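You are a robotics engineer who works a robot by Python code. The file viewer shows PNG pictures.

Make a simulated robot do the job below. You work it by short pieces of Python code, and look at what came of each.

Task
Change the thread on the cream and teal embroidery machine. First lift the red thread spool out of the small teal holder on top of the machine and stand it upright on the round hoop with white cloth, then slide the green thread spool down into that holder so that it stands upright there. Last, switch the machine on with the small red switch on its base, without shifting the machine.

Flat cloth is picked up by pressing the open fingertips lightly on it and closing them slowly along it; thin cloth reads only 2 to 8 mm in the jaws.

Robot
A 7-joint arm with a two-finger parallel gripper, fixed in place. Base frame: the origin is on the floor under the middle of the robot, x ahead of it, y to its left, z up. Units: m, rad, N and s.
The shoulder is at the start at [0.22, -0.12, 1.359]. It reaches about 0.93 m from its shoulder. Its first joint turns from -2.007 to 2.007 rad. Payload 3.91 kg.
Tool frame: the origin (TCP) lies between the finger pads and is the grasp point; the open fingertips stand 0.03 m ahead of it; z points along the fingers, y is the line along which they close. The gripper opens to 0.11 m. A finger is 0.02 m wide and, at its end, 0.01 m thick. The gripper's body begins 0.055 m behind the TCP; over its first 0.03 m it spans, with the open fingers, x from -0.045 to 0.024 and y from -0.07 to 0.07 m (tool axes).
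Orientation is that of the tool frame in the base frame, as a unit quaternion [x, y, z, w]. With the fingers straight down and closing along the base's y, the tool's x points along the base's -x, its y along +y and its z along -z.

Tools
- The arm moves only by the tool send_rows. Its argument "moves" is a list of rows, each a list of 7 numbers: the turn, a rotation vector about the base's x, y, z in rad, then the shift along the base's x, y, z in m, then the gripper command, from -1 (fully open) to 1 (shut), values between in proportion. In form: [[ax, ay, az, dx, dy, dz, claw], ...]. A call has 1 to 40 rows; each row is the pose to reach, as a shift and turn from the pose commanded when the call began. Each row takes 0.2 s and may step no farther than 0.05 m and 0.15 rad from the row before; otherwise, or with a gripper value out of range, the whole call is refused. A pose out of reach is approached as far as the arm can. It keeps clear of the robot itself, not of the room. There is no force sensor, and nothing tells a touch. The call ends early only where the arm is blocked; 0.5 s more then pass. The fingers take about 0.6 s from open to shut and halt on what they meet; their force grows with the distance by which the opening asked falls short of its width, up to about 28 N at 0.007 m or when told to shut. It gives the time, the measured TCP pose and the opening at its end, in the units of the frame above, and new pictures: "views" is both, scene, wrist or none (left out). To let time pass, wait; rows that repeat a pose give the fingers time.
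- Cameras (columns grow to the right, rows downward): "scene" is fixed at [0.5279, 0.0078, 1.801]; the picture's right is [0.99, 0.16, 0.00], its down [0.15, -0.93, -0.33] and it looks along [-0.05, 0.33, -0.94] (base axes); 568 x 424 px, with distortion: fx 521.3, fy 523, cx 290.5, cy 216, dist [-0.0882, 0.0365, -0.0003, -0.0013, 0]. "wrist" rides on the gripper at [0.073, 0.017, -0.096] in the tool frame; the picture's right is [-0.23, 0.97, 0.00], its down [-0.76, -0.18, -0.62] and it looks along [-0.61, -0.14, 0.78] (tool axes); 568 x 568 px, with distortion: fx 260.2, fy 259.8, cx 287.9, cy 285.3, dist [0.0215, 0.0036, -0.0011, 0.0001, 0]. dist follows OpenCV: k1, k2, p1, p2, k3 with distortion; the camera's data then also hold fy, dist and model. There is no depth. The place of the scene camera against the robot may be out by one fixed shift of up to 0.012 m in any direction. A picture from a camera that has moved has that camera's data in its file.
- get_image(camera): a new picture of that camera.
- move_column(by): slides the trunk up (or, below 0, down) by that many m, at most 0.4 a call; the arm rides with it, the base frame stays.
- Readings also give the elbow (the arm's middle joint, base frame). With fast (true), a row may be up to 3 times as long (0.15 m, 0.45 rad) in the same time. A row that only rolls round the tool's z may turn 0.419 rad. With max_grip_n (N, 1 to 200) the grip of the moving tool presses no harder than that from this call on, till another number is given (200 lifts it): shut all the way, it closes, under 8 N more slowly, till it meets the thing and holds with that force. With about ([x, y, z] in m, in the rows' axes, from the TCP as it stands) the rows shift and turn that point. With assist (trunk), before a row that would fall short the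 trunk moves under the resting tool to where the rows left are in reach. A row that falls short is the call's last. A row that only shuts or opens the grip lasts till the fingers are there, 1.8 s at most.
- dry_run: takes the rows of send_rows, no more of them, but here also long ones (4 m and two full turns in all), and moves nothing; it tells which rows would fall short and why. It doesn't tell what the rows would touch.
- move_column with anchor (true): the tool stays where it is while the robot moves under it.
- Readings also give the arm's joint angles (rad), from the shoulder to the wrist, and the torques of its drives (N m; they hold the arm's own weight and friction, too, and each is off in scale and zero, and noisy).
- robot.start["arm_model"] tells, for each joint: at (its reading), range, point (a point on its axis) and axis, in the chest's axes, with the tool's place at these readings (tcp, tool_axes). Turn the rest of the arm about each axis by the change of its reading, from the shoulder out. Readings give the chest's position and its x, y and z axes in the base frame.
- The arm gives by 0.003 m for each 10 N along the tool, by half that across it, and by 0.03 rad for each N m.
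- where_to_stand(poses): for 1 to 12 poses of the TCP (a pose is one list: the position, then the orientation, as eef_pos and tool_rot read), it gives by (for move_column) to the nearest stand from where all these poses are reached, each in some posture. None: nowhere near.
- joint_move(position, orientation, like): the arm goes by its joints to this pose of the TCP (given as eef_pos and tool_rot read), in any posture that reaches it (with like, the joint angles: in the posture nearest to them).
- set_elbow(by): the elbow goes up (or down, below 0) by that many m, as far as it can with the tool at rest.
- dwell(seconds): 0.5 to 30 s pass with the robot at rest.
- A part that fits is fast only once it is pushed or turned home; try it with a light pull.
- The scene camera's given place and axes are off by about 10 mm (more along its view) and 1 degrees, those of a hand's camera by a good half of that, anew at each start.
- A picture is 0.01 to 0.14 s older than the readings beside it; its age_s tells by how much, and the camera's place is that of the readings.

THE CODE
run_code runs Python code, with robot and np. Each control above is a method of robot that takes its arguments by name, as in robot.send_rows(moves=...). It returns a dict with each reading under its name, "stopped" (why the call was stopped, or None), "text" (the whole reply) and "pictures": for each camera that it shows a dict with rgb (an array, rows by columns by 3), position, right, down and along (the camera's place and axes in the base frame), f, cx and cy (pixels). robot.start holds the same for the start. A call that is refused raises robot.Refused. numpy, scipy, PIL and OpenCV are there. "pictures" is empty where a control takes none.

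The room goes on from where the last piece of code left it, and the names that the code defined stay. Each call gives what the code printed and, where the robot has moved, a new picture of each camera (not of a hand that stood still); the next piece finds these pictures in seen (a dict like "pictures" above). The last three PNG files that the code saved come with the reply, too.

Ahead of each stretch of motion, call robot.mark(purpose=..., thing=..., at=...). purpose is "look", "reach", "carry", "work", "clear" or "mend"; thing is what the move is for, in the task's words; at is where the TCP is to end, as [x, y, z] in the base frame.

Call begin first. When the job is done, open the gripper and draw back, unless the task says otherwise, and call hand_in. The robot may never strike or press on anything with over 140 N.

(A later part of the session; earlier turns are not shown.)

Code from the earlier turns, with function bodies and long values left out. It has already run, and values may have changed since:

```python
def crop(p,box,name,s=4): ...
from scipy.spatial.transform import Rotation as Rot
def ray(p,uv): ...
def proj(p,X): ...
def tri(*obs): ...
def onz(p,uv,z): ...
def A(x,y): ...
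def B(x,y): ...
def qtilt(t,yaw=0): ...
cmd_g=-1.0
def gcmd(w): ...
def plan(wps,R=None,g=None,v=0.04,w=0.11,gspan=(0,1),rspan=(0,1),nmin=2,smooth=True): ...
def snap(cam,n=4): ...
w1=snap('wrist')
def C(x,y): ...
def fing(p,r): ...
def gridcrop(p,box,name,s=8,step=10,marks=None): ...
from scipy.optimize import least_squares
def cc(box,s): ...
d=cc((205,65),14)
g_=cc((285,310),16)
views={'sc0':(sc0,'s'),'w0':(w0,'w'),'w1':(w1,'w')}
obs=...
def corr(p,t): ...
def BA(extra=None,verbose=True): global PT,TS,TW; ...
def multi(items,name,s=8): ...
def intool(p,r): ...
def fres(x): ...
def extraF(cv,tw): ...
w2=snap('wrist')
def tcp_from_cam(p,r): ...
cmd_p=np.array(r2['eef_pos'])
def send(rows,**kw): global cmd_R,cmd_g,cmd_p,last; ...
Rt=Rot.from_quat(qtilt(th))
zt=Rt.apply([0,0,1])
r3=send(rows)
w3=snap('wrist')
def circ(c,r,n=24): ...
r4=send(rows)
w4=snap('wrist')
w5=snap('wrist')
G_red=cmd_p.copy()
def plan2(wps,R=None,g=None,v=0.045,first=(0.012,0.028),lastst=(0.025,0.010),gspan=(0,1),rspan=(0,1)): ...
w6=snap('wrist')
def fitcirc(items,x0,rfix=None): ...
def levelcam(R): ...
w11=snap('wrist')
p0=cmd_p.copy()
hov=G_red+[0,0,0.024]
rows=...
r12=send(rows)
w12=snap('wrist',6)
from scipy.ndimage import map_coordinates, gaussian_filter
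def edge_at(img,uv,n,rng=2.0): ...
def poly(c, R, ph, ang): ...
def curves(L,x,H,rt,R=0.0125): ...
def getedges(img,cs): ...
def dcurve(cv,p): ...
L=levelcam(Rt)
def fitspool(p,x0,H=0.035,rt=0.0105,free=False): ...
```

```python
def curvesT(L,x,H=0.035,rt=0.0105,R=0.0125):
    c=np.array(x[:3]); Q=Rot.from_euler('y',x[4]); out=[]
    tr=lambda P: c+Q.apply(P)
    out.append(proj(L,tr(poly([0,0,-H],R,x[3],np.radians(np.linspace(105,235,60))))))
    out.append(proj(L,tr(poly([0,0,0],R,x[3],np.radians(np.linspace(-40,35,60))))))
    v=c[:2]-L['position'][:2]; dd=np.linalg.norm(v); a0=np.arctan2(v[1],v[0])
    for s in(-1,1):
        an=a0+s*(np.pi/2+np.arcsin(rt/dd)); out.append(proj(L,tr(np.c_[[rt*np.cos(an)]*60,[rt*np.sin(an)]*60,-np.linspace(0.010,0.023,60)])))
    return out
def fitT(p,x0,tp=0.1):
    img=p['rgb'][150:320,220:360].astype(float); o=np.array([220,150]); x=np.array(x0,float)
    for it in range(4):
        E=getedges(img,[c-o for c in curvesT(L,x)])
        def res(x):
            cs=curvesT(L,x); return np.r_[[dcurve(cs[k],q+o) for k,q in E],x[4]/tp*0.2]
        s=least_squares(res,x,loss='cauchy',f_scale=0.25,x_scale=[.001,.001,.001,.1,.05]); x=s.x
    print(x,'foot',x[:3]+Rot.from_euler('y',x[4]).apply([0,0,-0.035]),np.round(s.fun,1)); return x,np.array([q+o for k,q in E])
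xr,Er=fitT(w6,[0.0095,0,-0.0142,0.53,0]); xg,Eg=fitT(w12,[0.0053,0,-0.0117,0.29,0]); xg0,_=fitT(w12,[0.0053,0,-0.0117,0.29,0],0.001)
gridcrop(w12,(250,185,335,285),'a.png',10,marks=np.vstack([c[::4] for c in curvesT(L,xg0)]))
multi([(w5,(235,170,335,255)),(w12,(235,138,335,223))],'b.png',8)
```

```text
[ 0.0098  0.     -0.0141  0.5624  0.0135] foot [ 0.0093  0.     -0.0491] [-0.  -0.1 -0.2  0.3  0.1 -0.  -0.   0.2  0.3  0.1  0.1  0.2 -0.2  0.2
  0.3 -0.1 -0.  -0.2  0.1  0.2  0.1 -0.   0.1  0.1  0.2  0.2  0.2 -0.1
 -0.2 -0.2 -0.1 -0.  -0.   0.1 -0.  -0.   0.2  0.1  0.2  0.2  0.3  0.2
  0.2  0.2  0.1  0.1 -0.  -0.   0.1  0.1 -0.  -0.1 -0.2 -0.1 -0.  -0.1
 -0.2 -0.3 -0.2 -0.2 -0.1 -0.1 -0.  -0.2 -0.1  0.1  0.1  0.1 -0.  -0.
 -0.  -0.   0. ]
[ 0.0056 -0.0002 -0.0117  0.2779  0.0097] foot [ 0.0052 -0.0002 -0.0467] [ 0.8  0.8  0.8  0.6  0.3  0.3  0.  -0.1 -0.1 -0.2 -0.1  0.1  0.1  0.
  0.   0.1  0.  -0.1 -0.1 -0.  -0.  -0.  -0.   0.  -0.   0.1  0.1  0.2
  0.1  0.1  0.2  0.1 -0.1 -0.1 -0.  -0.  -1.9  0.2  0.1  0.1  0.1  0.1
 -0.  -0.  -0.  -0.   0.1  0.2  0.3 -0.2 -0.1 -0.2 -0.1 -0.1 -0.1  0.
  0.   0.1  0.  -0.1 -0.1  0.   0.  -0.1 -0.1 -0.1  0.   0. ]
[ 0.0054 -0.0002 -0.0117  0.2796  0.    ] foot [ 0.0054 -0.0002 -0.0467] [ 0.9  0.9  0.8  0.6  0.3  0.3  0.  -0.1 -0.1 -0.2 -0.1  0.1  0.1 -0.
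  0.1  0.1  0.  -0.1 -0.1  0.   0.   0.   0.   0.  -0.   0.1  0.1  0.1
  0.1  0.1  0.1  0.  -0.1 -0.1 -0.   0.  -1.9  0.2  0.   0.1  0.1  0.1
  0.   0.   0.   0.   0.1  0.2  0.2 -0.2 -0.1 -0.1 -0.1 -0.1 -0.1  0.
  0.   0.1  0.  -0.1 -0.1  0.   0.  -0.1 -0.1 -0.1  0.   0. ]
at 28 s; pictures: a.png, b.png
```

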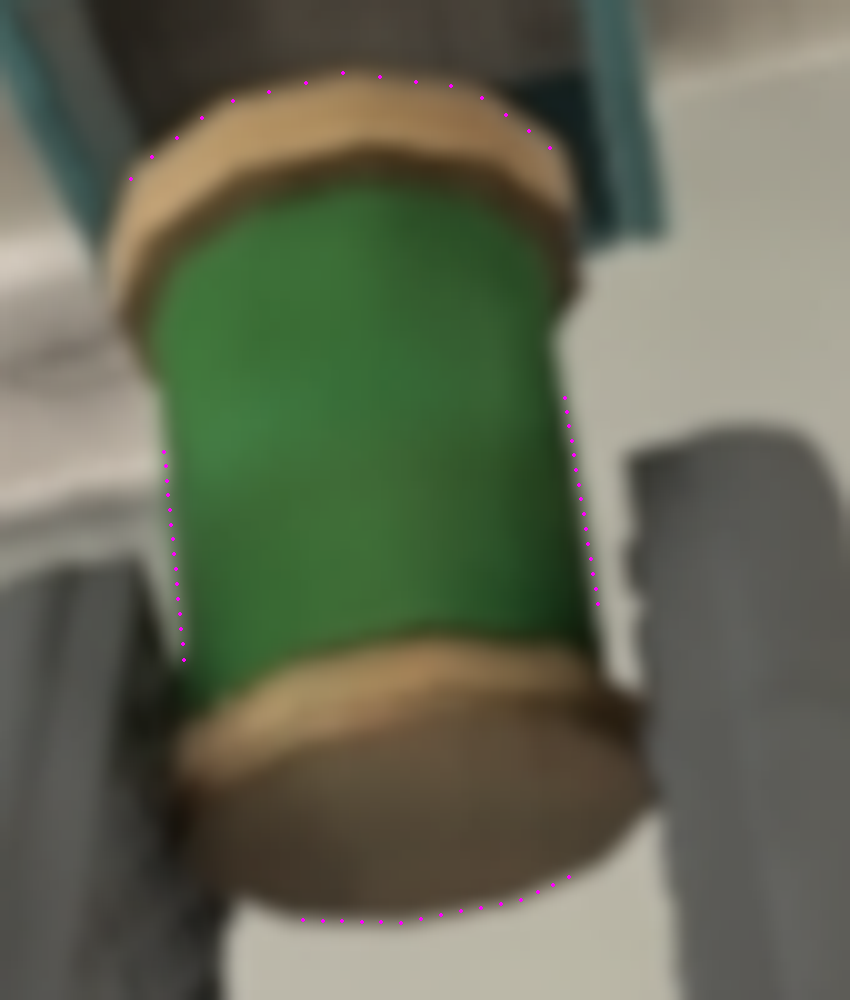

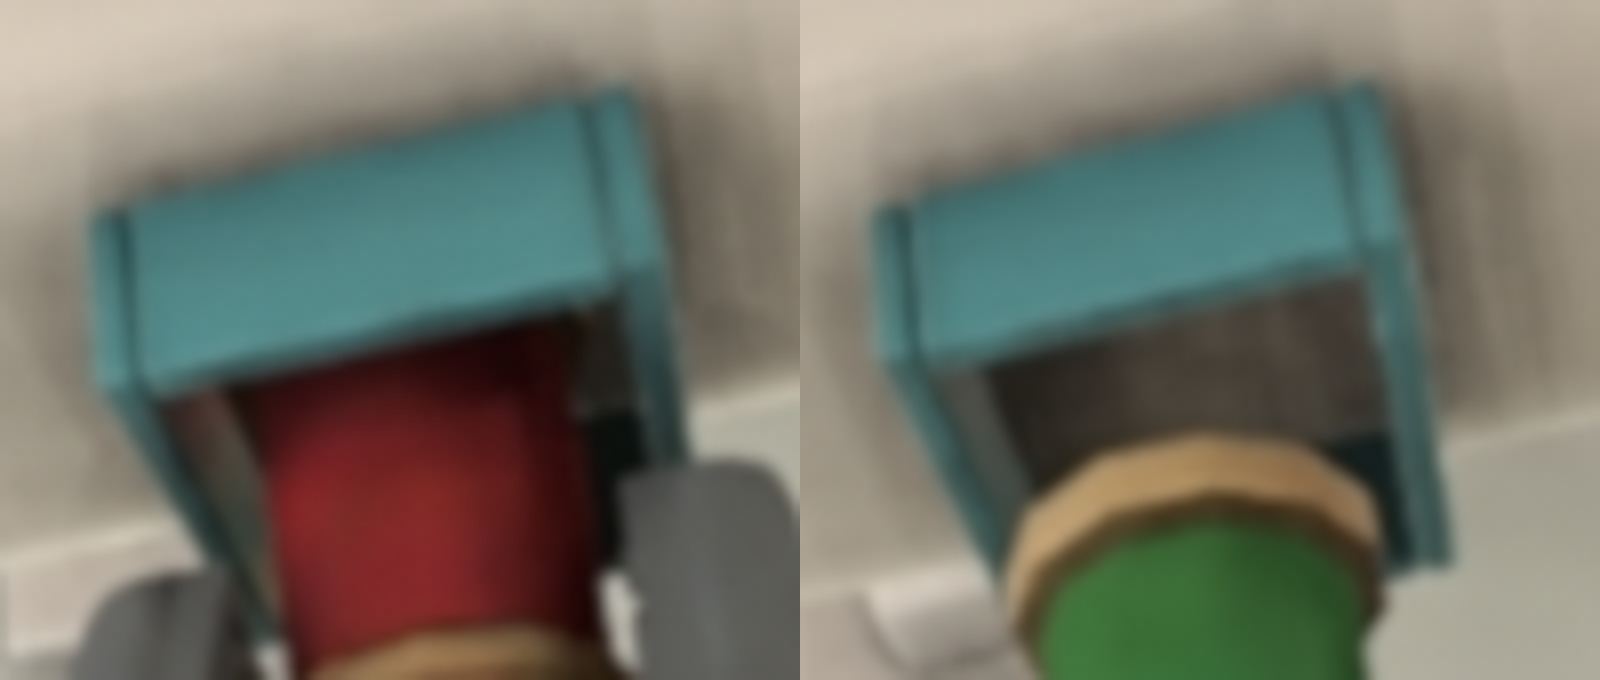

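```python
def holder_lines(c,W,Hh):
    x,y,z=c; w=W/2; t=np.linspace(0,1,60)[:,None]; ln=lambda a,b:np.array(a)*(1-t)+np.array(b)*t
    return [ln([x-w,y-w*.8,z],[x-w,y+w*.8,z]),            # front foot edge
            ln([x-w,y-w,z+.002],[x-w,y-w,z+Hh-.002]),      # front-left upright
            ln([x-w,y+w,z+.002],[x-w,y+w,z+Hh-.002]),      # front-right upright
            ln([x-w*.9,y-w,z+Hh],[x+w*.1,y-w,z+Hh]),       # left rim
            ln([x-w*.6,y+w,z+Hh],[x+w*.9,y+w,z+Hh]),       # right rim
            ln([x-w+.0025,y-w*.7,z+Hh],[x-w+.0025,y+w*.7,z+Hh]), # inner front rim
            ln([x+w,y+w*.65,z+Hh],[x+w,y+w*.95,z+Hh])]     # back rim
def fitH(items,x0):
    x=np.array(x0,float); o=np.array([220,120])
    for it in range(3):
        Es=[getedges(p['rgb'][120:300,220:350].astype(float),[proj(Lc,l)-o for l in holder_lines(x[2+3*i:5+3*i],x[0],x[1])]) for i,(p,Lc) in enumerate(items)]
        def res(x):
            r=[(x[0]-0.035)/1e-5]
            for i,(p,Lc) in enumerate(items):
                cs=[proj(Lc,l) for l in holder_lines(x[2+3*i:5+3*i],x[0],x[1])]; r+=[dcurve(cs[k],q+o) for k,q in Es[i]]
            return np.array(r)
        s=least_squares(res,x,loss='soft_l1',f_scale=0.3,x_scale=0.001); x=s.x
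    return x,np.std(s.fun)
hc=np.array([0.6852,0.2001,1.002])
its=[(w3,r3),(w4,r4),(w12,r12)]
items=[(p,levelcam(Rot.from_quat(r['tool_rot']))) for p,r in its]
xh,sd=fitH(items,np.r_[0.035,0.013,np.ravel([hc-r['eef_pos'] for p,r in its])]); print(xh[:2],sd)
for i,(p,r) in enumerate(its): print(xh[2+3*i:5+3*i],'abs',xh[2+3*i:5+3*i]+(np.array(r['eef_pos'])+tcp_from_cam(p,r))/2)
gridcrop(w12,(235,138,335,223),'a.png',10,marks=np.vstack([proj(items[2][1],l[::6]) for l in holder_lines(xh[8:11],xh[0],xh[1])]))
```

```text
[0.035  0.0138] 0.4784493395871661
[ 0.036   0.0008 -0.0867] abs [0.6873 0.2004 0.9991]
[ 0.0118  0.0003 -0.051 ] abs [0.6862 0.1994 0.999 ]
[ 0.0131  0.     -0.0747] abs [0.6854 0.1997 0.9987]
at 28 s; pictures: a.png
```

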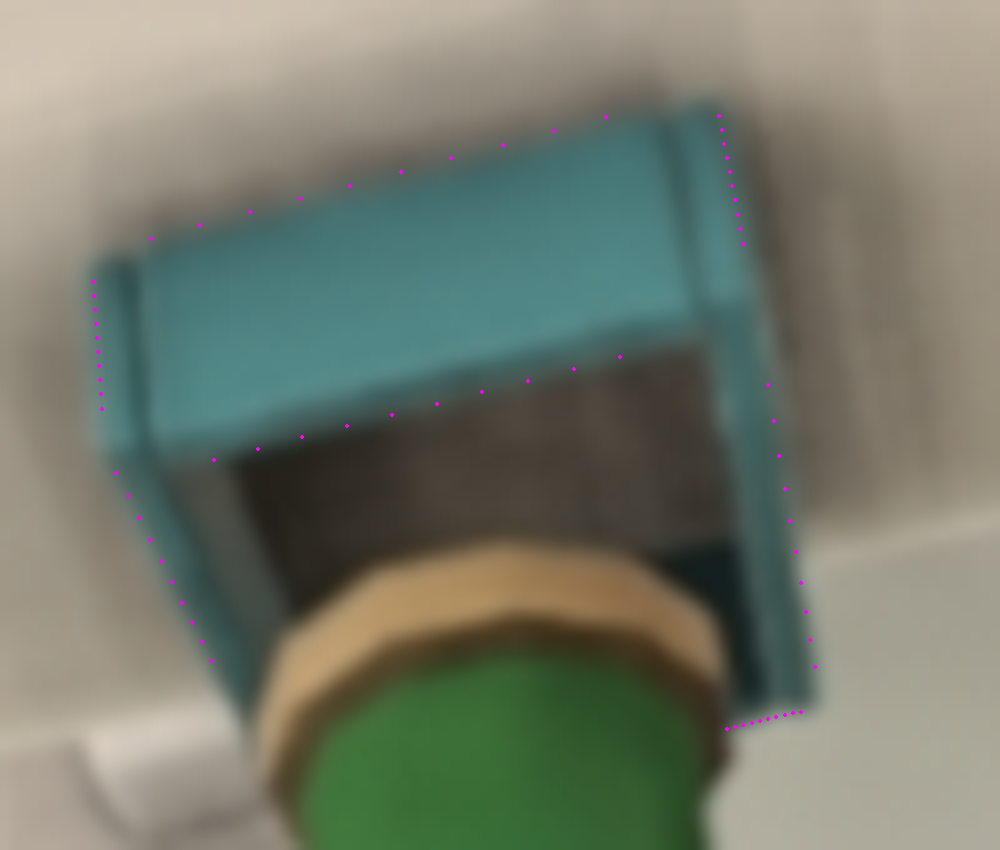

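```python
dv=np.array([0.0052,0.0003,-0.009])
rows=[[0,0,0,*(dv*u),1.0] for u in (np.array([0.5,0.5,0.3]),np.array([0.9,0.9,0.75]),1.0)]
rows=[list(map(float,x)) for x in rows]
r13=send(rows)
w13=snap('wrist',6); print(tcp_from_cam(w13,r13))
def holder_rel(p,r,x0):
    its2=items[:2]+[(p,levelcam(Rot.from_quat(r['tool_rot'])))]
    x,sd=fitH(its2,np.r_[xh[:8],x0]); cam=its2[2][1]['position']; return cam+(x[8:11]-cam)*0.98,sd
print('holder',holder_rel(w13,r13,xh[8:11]-dv))
print('foot',(Rot.from_quat(r13['tool_rot'])*Rt.inv()).apply([0.0053,-0.0002,-0.0467]))
gridcrop(w13,(230,130,350,290),'a.png',7)
```

```text
time_s: 29.0
eef_pos: [0.6783, 0.1991, 1.0653]
tool_rot: [0.002, 0.966, 0.002, 0.26]
opening: 0.0242
joint angles: [-1.068, 1.019, -0.435, 1.866, 0.661, -0.058, 0.232]
joint torques: [0.38, -32.63, -5.12, -3.0, 0.11, -0.27, 0.02]
elbow: [0.3983, 0.1726, 1.5354]
joints allow a turn about the tool's z of: [3.84, -5.934]
trunk travel left (down, up): [-0.938, 0.052]
chest position: [0.2212, 0.0005, 1.3637]
chest axes: [[1.0, 0.0, -0.0009], [0.0, 1.0, -0.0001], [0.0009, 0.0001, 1.0]]
cmd [0.6792 0.201  1.0635] [ 0.      0.9659 -0.      0.2588] 1.0
[0.6771 0.1999 1.065 ]
holder (array([ 0.0062, -0.0016, -0.064 ]), np.float64(0.5525800914514472))
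foot [ 0.0054  0.     -0.0467]
at 29 s; pictures: scene, wrist, a.png
```

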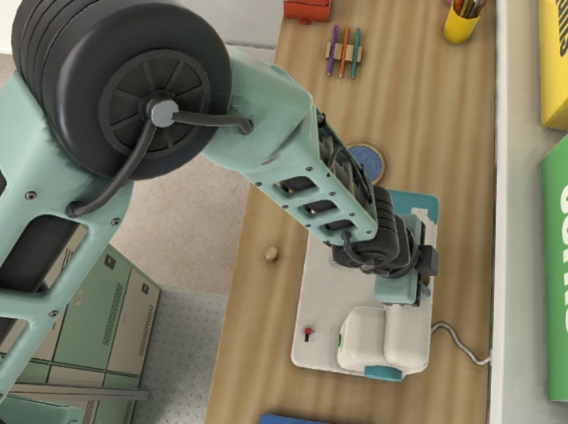

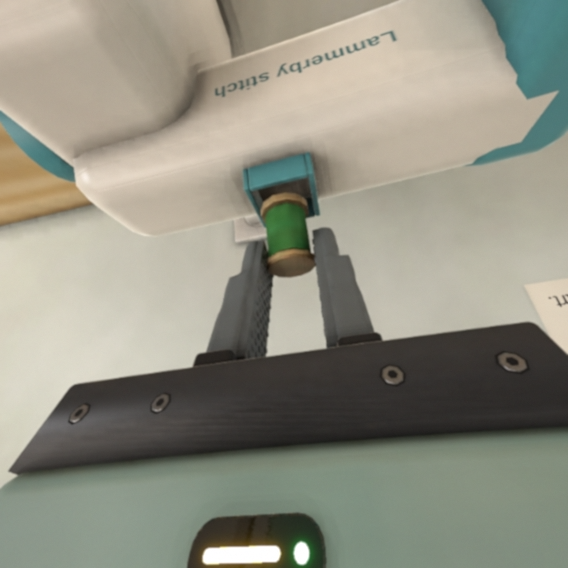

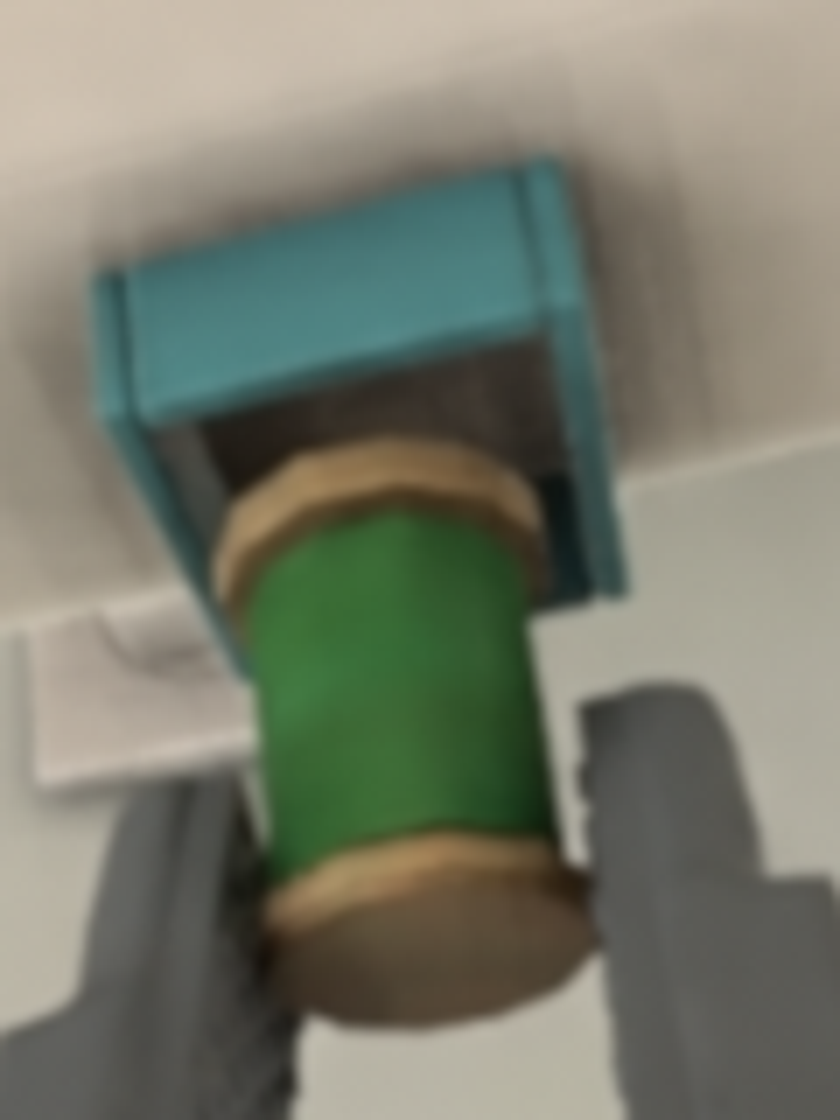

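```python
for dy in (-0.0015,0,0.001):
    x,sd=fitH([(w4,L),(w13,L)],np.r_[xh[:2],xh[5:8],0.008,dy,-0.066]); print(x,sd, 'rel scaled',L['position']+(x[2:5]-L['position'])*.98,L['position']+(x[5:8]-L['position'])*.98)
x,sd=fitH([(w4,L),(w13,L)],np.r_[xh[:2],xh[5:8],0.008,0,-0.066])
hcen=L['position']+(x[5:8]-L['position'])*.98
m=np.vstack([proj(L,l[::6]) for l in holder_lines(x[5:8],x[0],x[1])]+[proj(L,circ([0.0053,-0.0002,hcen[2]+0.0135],0.0125))])
gridcrop(w13,(235,143,335,228),'a.png',11,marks=m)
```

```text
[ 0.035   0.0133  0.0116  0.0003 -0.0505  0.0074 -0.0024 -0.0648] 0.476665876053821 rel scaled [ 0.0092  0.0006 -0.0486] [ 0.0051 -0.002  -0.0626]
[ 0.035   0.0135  0.0117  0.0003 -0.0507  0.0083  0.0008 -0.0658] 0.3702292624413752 rel scaled [ 0.0093  0.0006 -0.0488] [ 0.006   0.0011 -0.0636]
[ 0.035   0.0135  0.0117  0.0003 -0.0507  0.0083  0.0008 -0.0658] 0.37090952968081903 rel scaled [ 0.0093  0.0006 -0.0488] [ 0.006   0.0011 -0.0636]
at 29 s; pictures: a.png
```

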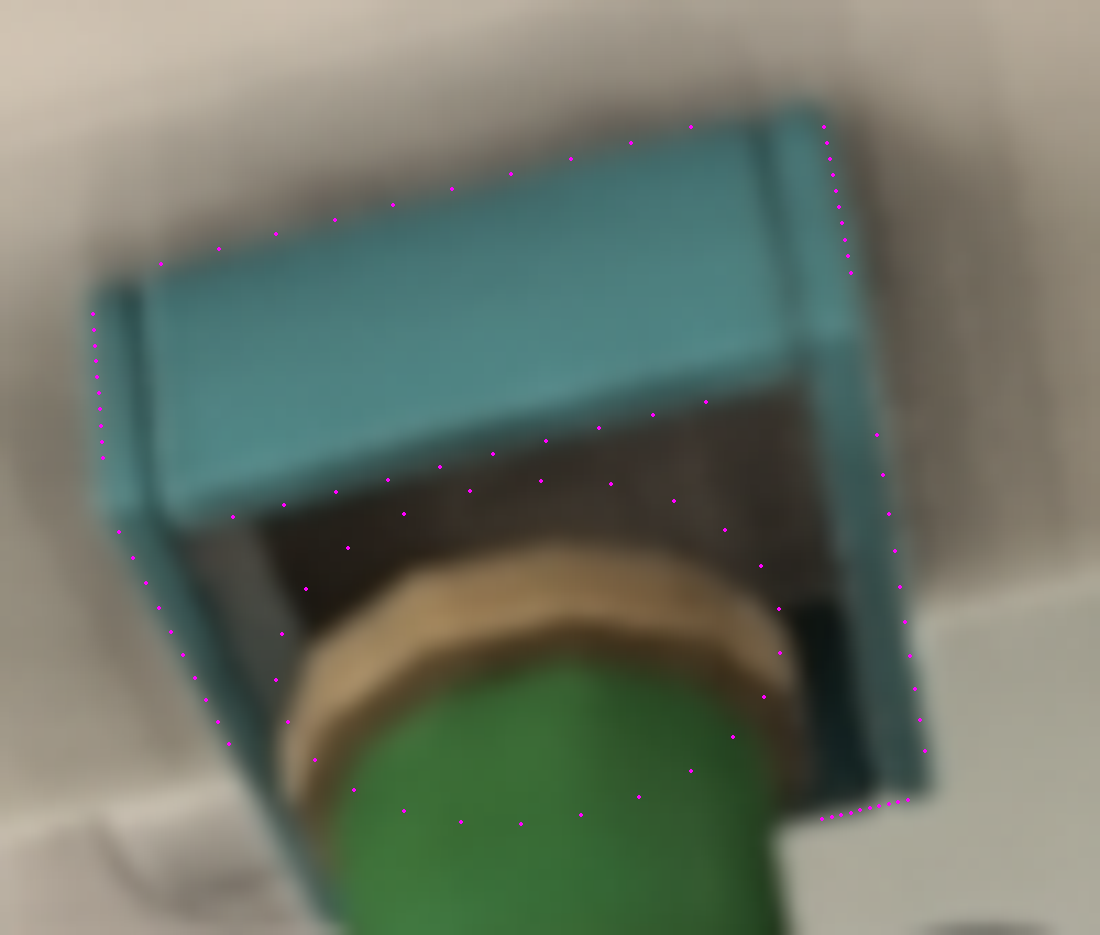

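```python
rows=[[0,0,0,0.0005*k,0.0011*k,dz,1.0] for k,dz in ((0.8,-0.002),(1,-0.006),(1,-0.011),(1,-0.015),(1,-0.0172))]
r14=send(rows)
w14=snap('wrist',6); print(tcp_from_cam(w14,r14))
x,sd=fitH([(w4,L),(w14,L)],np.r_[xh[:2],xh[5:8],0.0078,0,-0.049]); print(sd,'holder',L['position']+(x[5:8]-L['position'])*.98)
multi([(w5,(230,165,350,295)),(w14,(230,165,350,295))],'a.png',6)
```

```text
time_s: 30.5
eef_pos: [0.6777, 0.2023, 1.0476]
tool_rot: [0.002, 0.966, 0.001, 0.259]
opening: 0.0242
joint angles: [-1.056, 1.058, -0.414, 1.841, 0.665, -0.077, 0.239]
joint torques: [1.12, -33.01, -5.21, -3.35, 0.09, -0.33, 0.07]
elbow: [0.4038, 0.1794, 1.5199]
joints allow a turn about the tool's z of: [4.538, -5.934]
trunk travel left (down, up): [-0.938, 0.052]
chest position: [0.2212, 0.0005, 1.3637]
chest axes: [[1.0, 0.0, -0.0009], [0.0, 1.0, -0.0001], [0.0009, 0.0001, 1.0]]
cmd [0.6797 0.2021 1.0463] [ 0.      0.9659 -0.      0.2588] 1.0
[0.6784 0.2013 1.0477]
0.525683929988234 holder [ 0.0075  0.0007 -0.049 ]
at 30 s; pictures: scene, wrist, a.png
```

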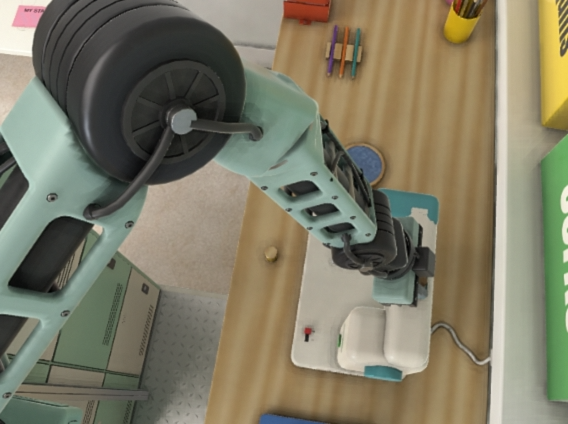

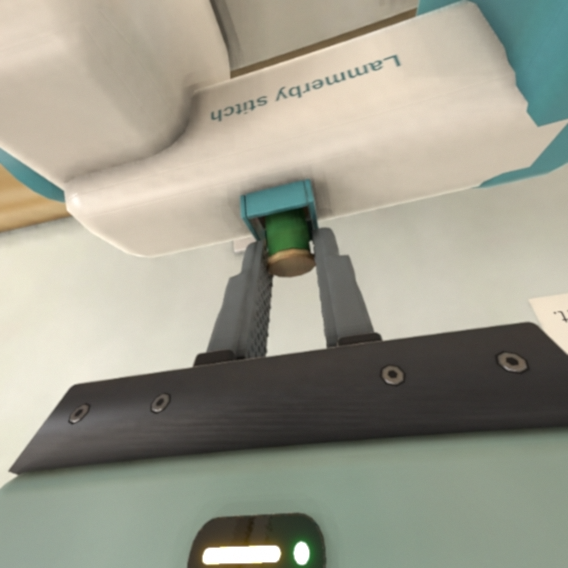

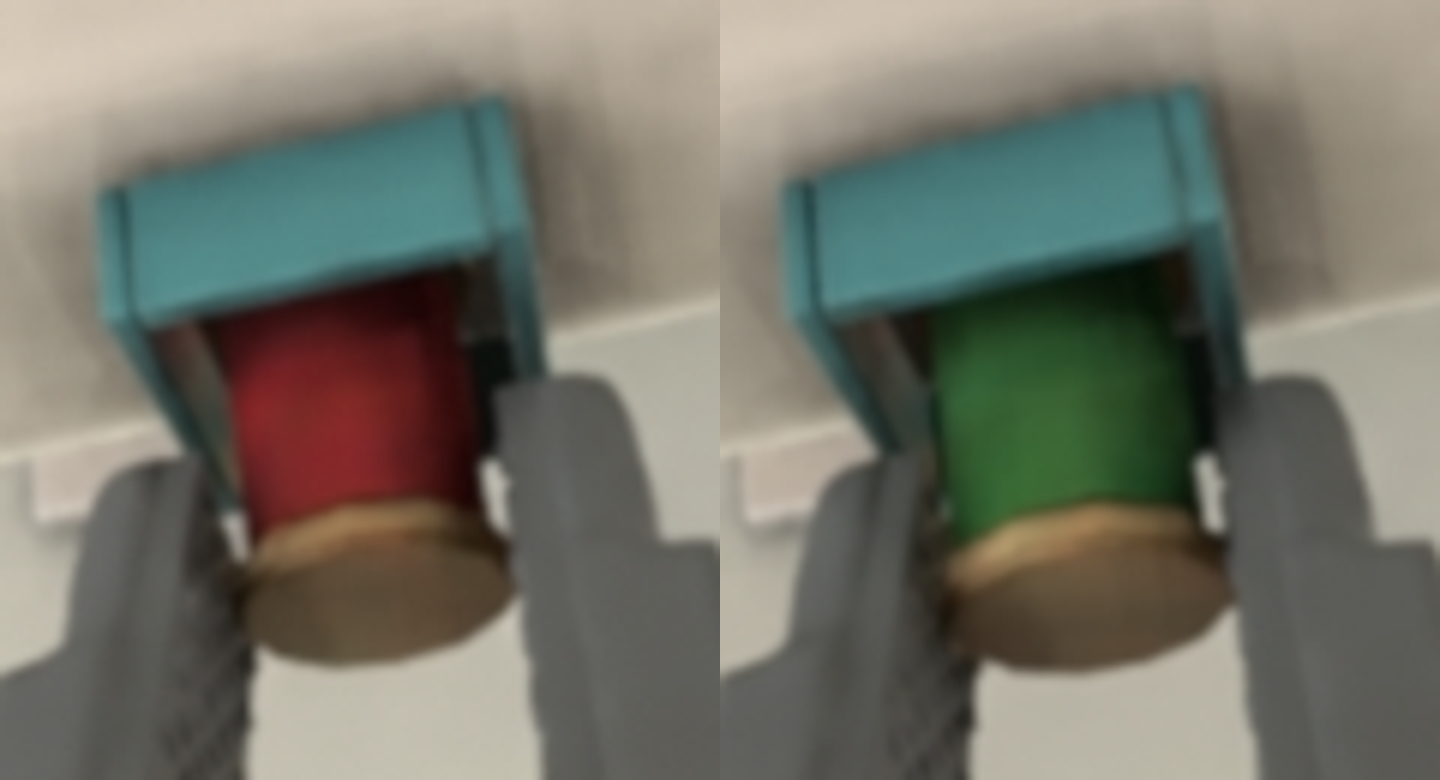

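```python
robot.mark(purpose='clear',thing='green thread spool',at=(cmd_p-0.04*zt).tolist())
r15=send([[0,0,0,0,0,0,gcmd(0.046)]])
w15=snap('wrist',4)
multi([(w4,(230,165,350,295)),(w15,(230,165,350,295))],'a.png',6)
Sw=np.array([0.526,0.125,0.816]); pres=Sw-0.045*zt
p0=cmd_p.copy()
rows=plan2([p0-0.04*zt,[0.56,0.185,1.07],[0.505,0.15,0.97],pres],first=(0.010,0.024),lastst=(0.026,0.010),v=0.043)
print(np.array(rows)+np.r_[0,0,0,cmd_p,0]); print(robot.dry_run(moves=rows)['text'])
# the blue press beside the machine
print('press corner',tri((corr(w1,TW),(130,68)),(corr(w2,TW),(100,36))),'press top',tri((corr(w1,TW),(73,124)),(corr(w2,TW),(24,95))))
```

```text
time_s: 31.2
eef_pos: [0.6777, 0.2023, 1.0477]
tool_rot: [0.002, 0.966, 0.001, 0.259]
opening: 0.0465
joint angles: [-1.056, 1.058, -0.414, 1.841, 0.665, -0.075, 0.239]
joint torques: [0.69, -33.47, -4.64, -3.0, 0.08, -0.22, 0.05]
elbow: [0.4038, 0.1794, 1.5199]
joints allow a turn about the tool's z of: [4.538, -5.934]
trunk travel left (down, up): [-0.938, 0.052]
chest position: [0.2212, 0.0005, 1.3637]
chest axes: [[1.0, 0.0, -0.0009], [0.0, 1.0, -0.0001], [0.0009, 0.0001, 1.0]]
cmd [0.6797 0.2021 1.0463] [ 0.      0.9659 -0.      0.2588] 0.1636363636363637
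[[0.     0.     0.     0.6765 0.2021 1.0558 0.1636]
 [0.     0.     0.     0.6661 0.2021 1.0773 0.1636]
 [0.     0.     0.     0.6281 0.1991 1.0794 0.1636]
 [0.     0.     0.     0.5894 0.1924 1.0755 0.1636]
 [0.     0.     0.     0.5527 0.1824 1.0666 0.1636]
 [0.     0.     0.     0.5279 0.1707 1.0386 0.1636]
 [0.     0.     0.     0.512  0.1598 1.0043 0.1636]
 [0.     0.     0.     0.5049 0.1492 0.9672 0.1636]
 [0.     0.     0.     0.5041 0.1396 0.9289 0.1636]
 [0.     0.     0.     0.5036 0.1314 0.8904 0.1636]
 [0.     0.     0.     0.5035 0.1267 0.8648 0.1636]
 [0.     0.     0.     0.5035 0.125  0.855  0.1636]]
every row is in reach
press corner (array([ 0.4749, -0.0233,  0.7477]), [0.0004, 0.0004]) press top (array([ 0.5243, -0.0747,  0.8799]), [0.0008, 0.0008])
at 31 s; pictures: scene, wrist, a.png
```

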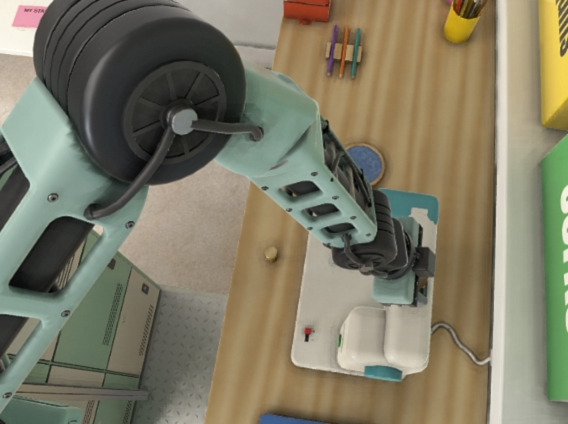

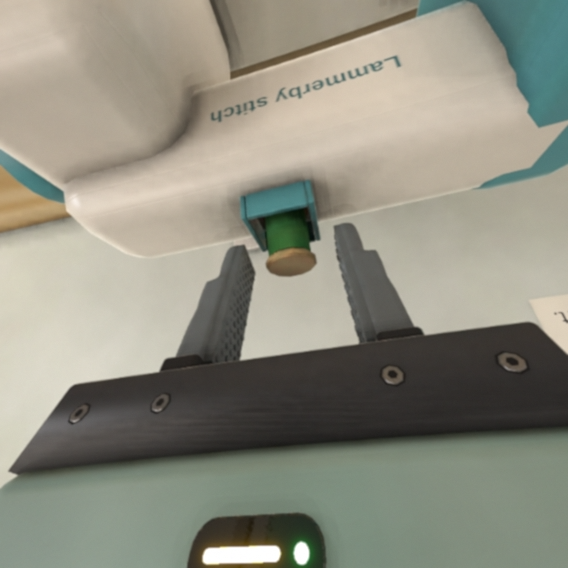

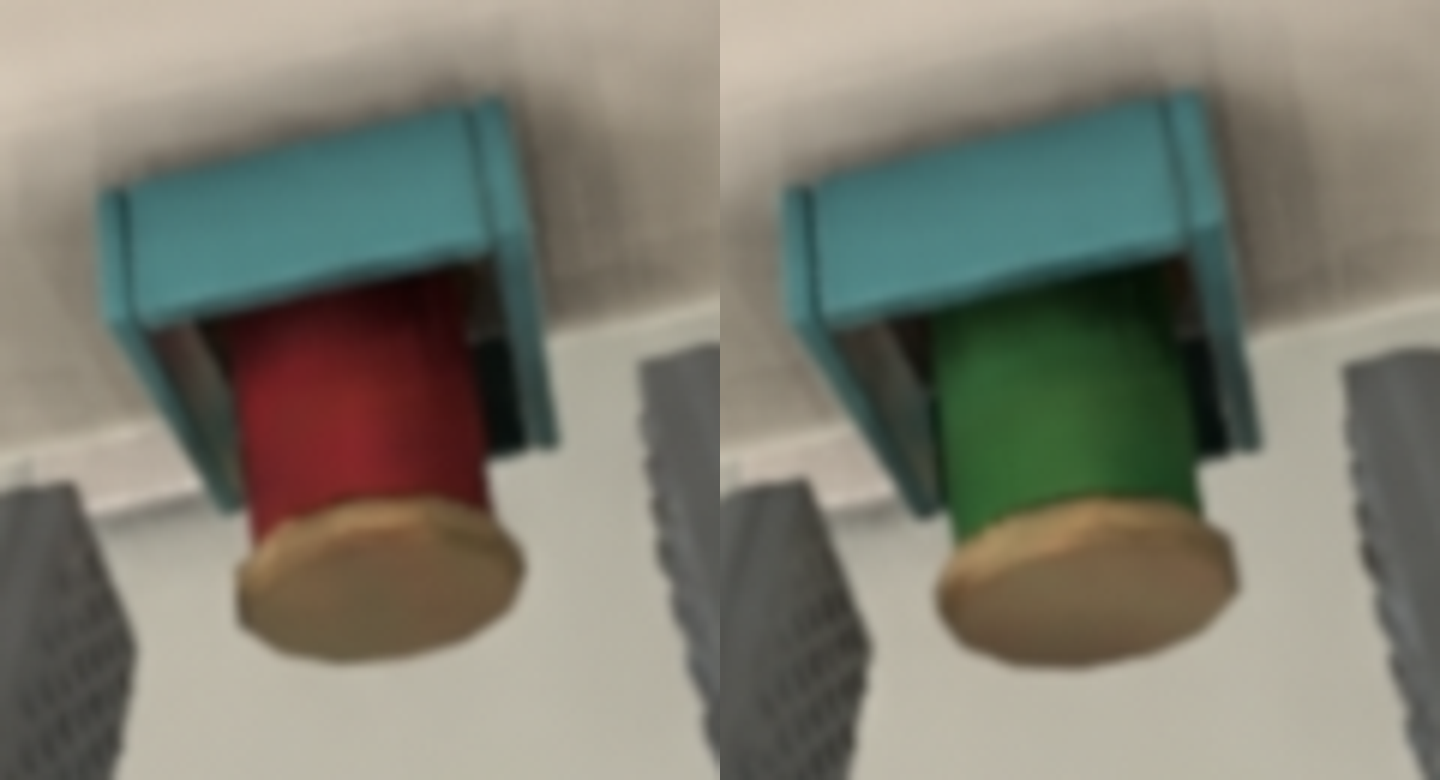

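```python
robot.mark(purpose='reach',thing='small red switch',at=Sw.tolist())
r16=send(rows)
w16=snap('wrist',6); sc16=snap('scene'); print(tcp_from_cam(w16,r16))
gridcrop(w16,(240,160,360,260),'a.png',10,marks=proj(corr(w16,TW),np.array([PT['sw'],PT['slot']])))
gridcrop(w16,(150,130,450,380),'b.png',4)
```

```text
time_s: 33.9
eef_pos: [0.5024, 0.1238, 0.856]
tool_rot: [0.002, 0.966, 0.001, 0.259]
opening: 0.0465
joint angles: [-1.056, 1.484, -0.099, 2.016, 0.56, -0.71, 0.572]
joint torques: [0.28, -28.81, -1.95, 1.73, 0.1, -0.26, 0.07]
elbow: [0.4125, 0.2121, 1.3622]
joints allow a turn about the tool's z of: [3.84, -2.269]
trunk travel left (down, up): [-0.938, 0.052]
chest position: [0.2203, 0.0, 1.3677]
chest axes: [[1.0, 0.0, -0.0008], [0.0, 1.0, -0.0001], [0.0008, 0.0001, 1.0]]
cmd [0.5035 0.125  0.855 ] [ 0.      0.9659 -0.      0.2588] 0.1636363636363637
[0.5027 0.124  0.8566]
at 34 s; pictures: scene, wrist, a.png, b.png
```

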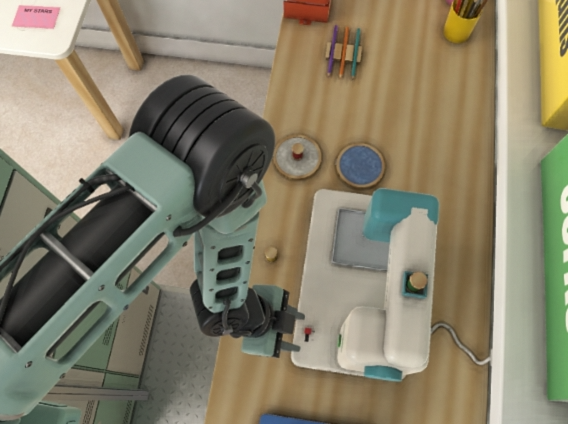

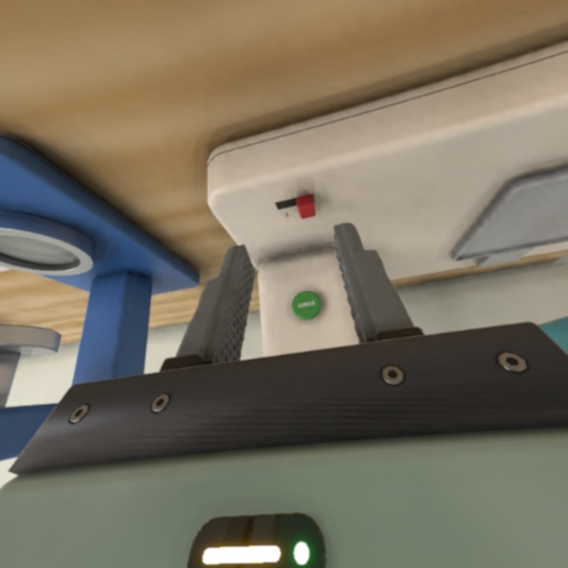

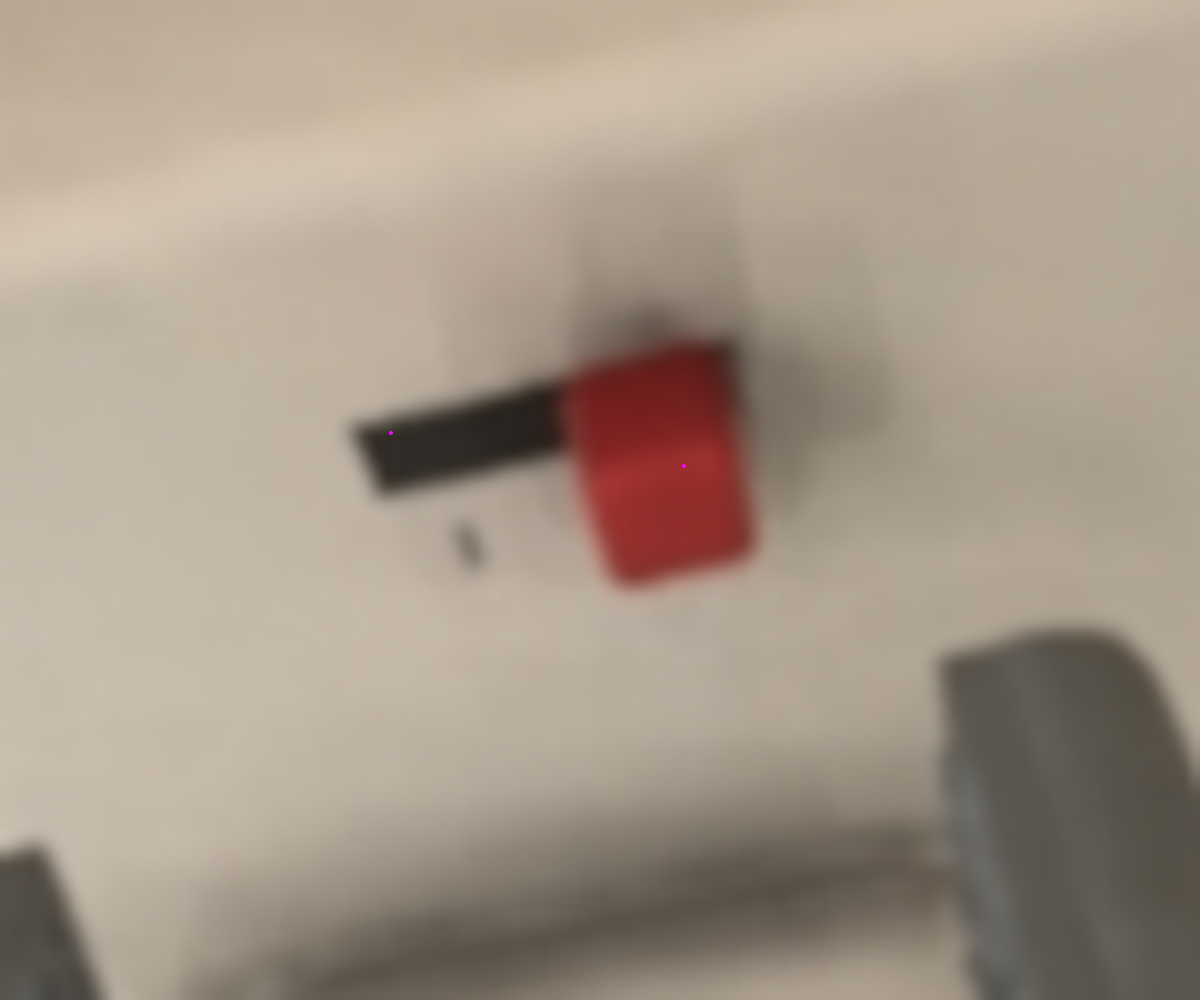

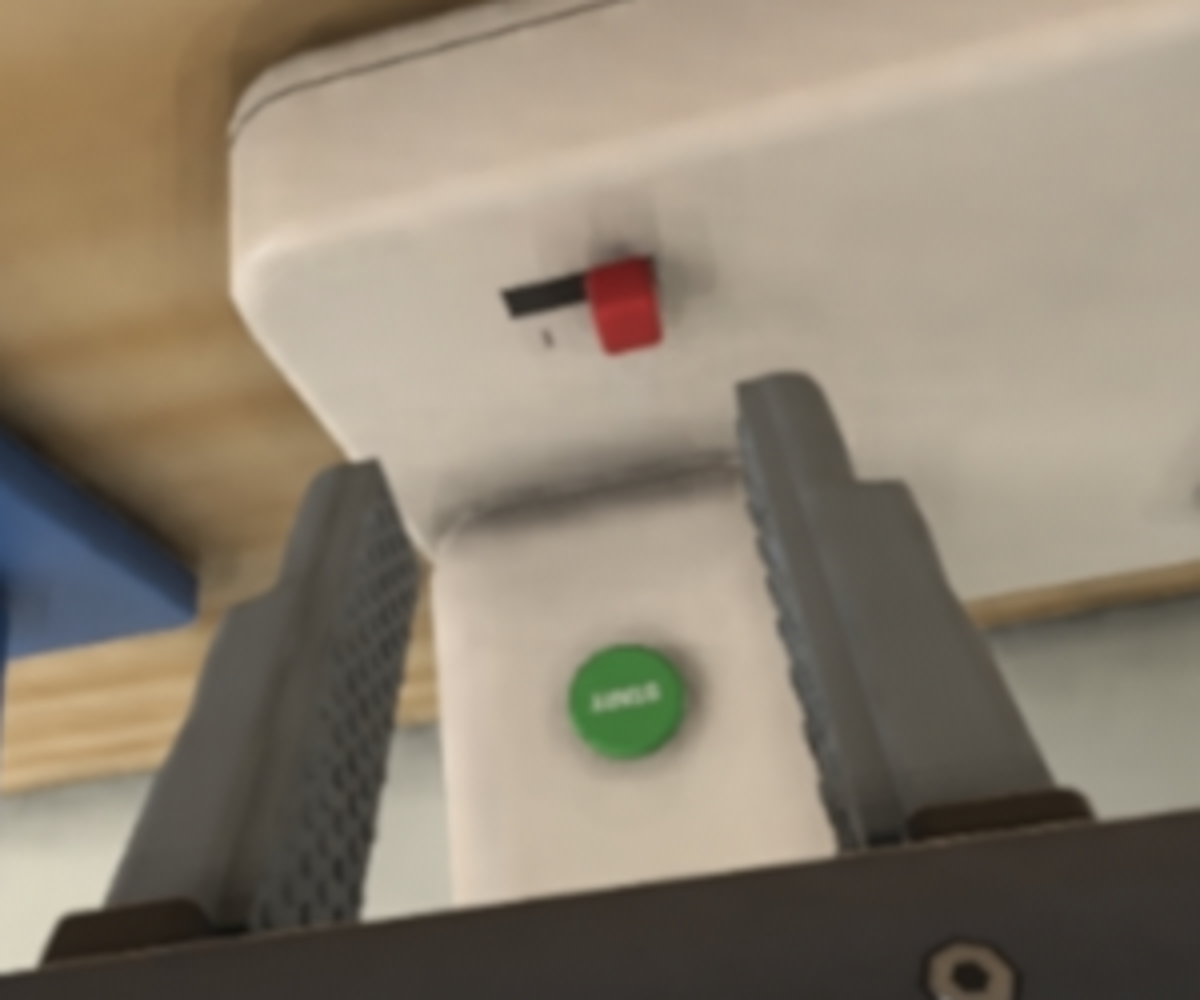

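```python
k=cc((240,160),10); k2=cc((150,130),4)
views['w16']=(w16,'w'); obs['slot']['w16']=k(366,460); obs['btn']['w16']=k2(627,702)
obs['I']={'w16':k(468,545),'w1':d(333,515),'sc0':g_(440,478)}
obs['slA']={'w16':k(350,425),'w1':d(247,370)}; obs['slB']={'w16':k(382,495),'w1':d(278,450)}
BA(extraF,verbose=False)
for n in('slot','btn','I','slA','slB','sw'):print(n,PT[n])
W16=corr(w16,TW); zb=np.mean([PT[n][2] for n in('slot','I','slA','slB')]); print('zb',zb)
for n,uv in dict(slA=(350,425),slB=(382,495),slR=(735,337),I=(468,545),kFL=(562,378),kFR=(705,342)).items(): print(n,onz(W16,k(*uv),zb))
for hh in (0.010,0.012,0.014):
    print(hh,[onz(W16,k(*uv),zb+hh) for uv in ((590,490),(735,450),(618,594),(760,556))])
```

```text
slot [0.5366 0.115  0.7837]
btn [0.5936 0.1198 0.8398]
I [0.5473 0.1197 0.7843]
slA [0.533  0.1147 0.7836]
slB [0.5404 0.1151 0.7838]
sw [0.5362 0.1346 0.7909]
zb 0.783862393114678
slA [0.5326 0.1147 0.7839]
slB [0.5404 0.115  0.7839]
slR [0.533  0.1408 0.7839]
I [0.5479 0.1195 0.7839]
kFL [0.5329 0.1292 0.7839]
kFR [0.5328 0.1388 0.7839]
0.01 [array([0.532 , 0.1299, 0.7939]), array([0.5314, 0.1395, 0.7939]), array([0.5436, 0.1299, 0.7939]), array([0.5429, 0.1398, 0.7939])]
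0.012 [array([0.5294, 0.1301, 0.7959]), array([0.5288, 0.1395, 0.7959]), array([0.5408, 0.1301, 0.7959]), array([0.5401, 0.1398, 0.7959])]
0.014 [array([0.5268, 0.1303, 0.7979]), array([0.5262, 0.1395, 0.7979]), array([0.538 , 0.1303, 0.7979]), array([0.5373, 0.1398, 0.7979])]
at 34 s; pictures: none, as the robot has not moved
```

```python
Sw=np.array([0.5285,0.122,0.8165])
rows=plan([Sw],v=0.014)
r17=send(rows)
w17=snap('wrist',6); print(tcp_from_cam(w17,r17))
gridcrop(w17,(220,180,380,300),'a.png',7,marks=proj(corr(w17,TW),np.array([PT['slA'],PT['slB'],PT['I']])))
```

```text
time_s: 35.4
eef_pos: [0.528, 0.1199, 0.8187]
tool_rot: [0.002, 0.966, 0.001, 0.259]
opening: 0.0465
joint angles: [-1.005, 1.576, -0.12, 1.881, 0.531, -0.674, 0.552]
joint torques: [0.68, -30.17, -2.23, 2.06, 0.18, -0.21, 0.01]
elbow: [0.4253, 0.2021, 1.3277]
joints allow a turn about the tool's z of: [3.491, -2.443]
trunk travel left (down, up): [-0.942, 0.048]
chest position: [0.2203, 0.0, 1.3677]
chest axes: [[1.0, 0.0, -0.0008], [0.0, 1.0, -0.0001], [0.0008, 0.0001, 1.0]]
cmd [0.5285 0.122  0.8165] [ 0.      0.9659 -0.      0.2588] 0.1636363636363637
[0.5287 0.1197 0.8185]
at 35 s; pictures: scene, wrist, a.png
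```

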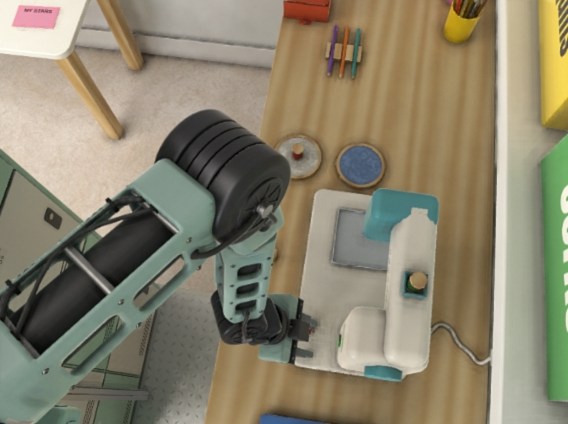

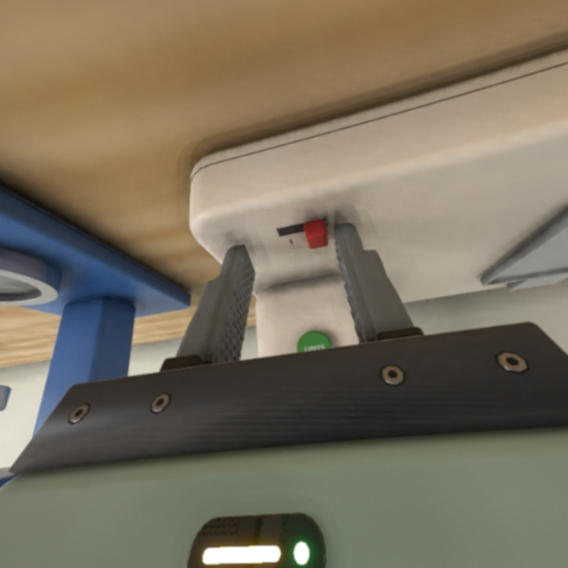

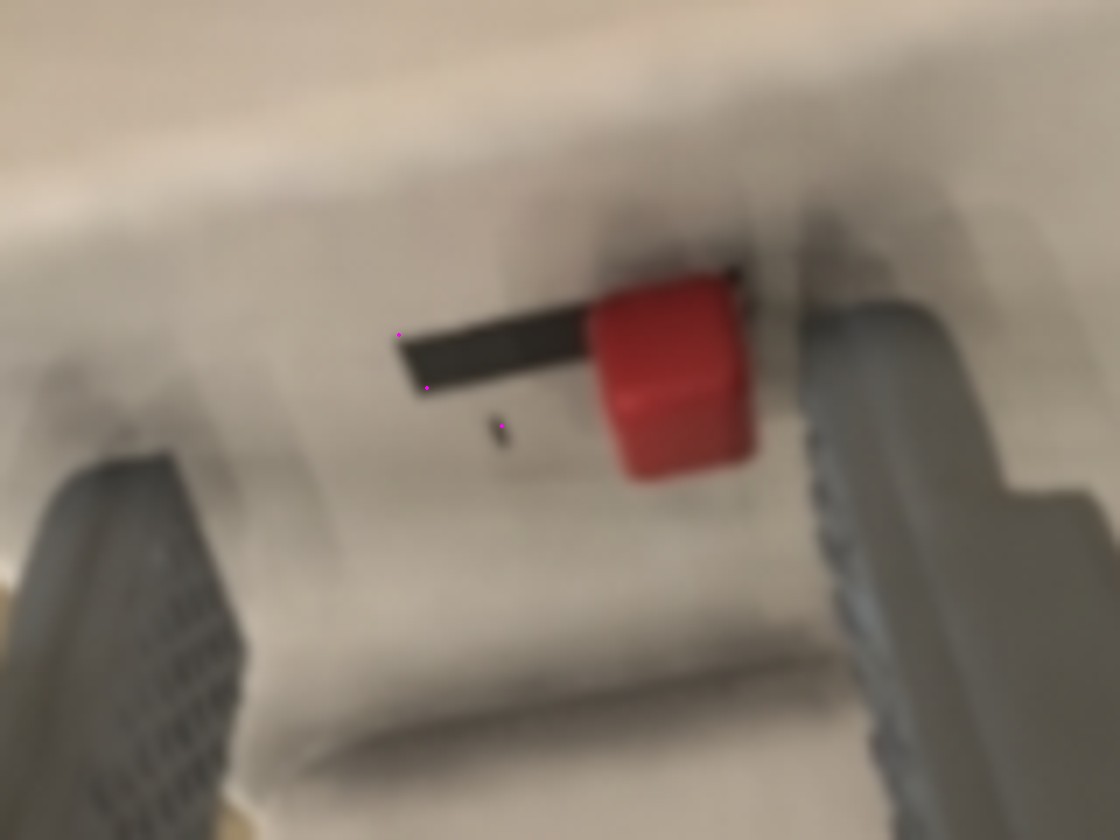

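```python
robot.mark(purpose='work',thing='small red switch',at=(cmd_p+[0,-0.019,0]).tolist())
rows=[[0,0,0,0,-dy,0,cmd_g] for dy in (0.003,0.007,0.011,0.0145,0.0172,0.019)]
r18=send(rows)
w18=snap('wrist',6); sc18=snap('scene'); print(tcp_from_cam(w18,r18))
gridcrop(w18,(220,180,380,300),'a.png',7,marks=proj(corr(w18,TW),np.array([PT['slA'],PT['slB'],PT['I']])))
```

```text
time_s: 36.9
eef_pos: [0.5268, 0.103, 0.8193]
tool_rot: [0.002, 0.966, 0.002, 0.259]
opening: 0.0467
joint angles: [-0.974, 1.585, -0.117, 1.915, 0.487, -0.723, 0.571]
joint torques: [1.6, -26.3, -2.8, 2.62, 0.33, 0.1, 0.06]
elbow: [0.4381, 0.1923, 1.3223]
joints allow a turn about the tool's z of: [3.491, -2.269]
trunk travel left (down, up): [-0.942, 0.048]
chest position: [0.2203, 0.0, 1.3677]
chest axes: [[1.0, 0.0, -0.0008], [0.0, 1.0, -0.0002], [0.0008, 0.0002, 1.0]]
cmd [0.5285 0.103  0.8165] [ 0.      0.9659 -0.      0.2588] 0.1636363636363637
[0.5275 0.1032 0.8184]
at 37 s; pictures: scene, wrist, a.png
```

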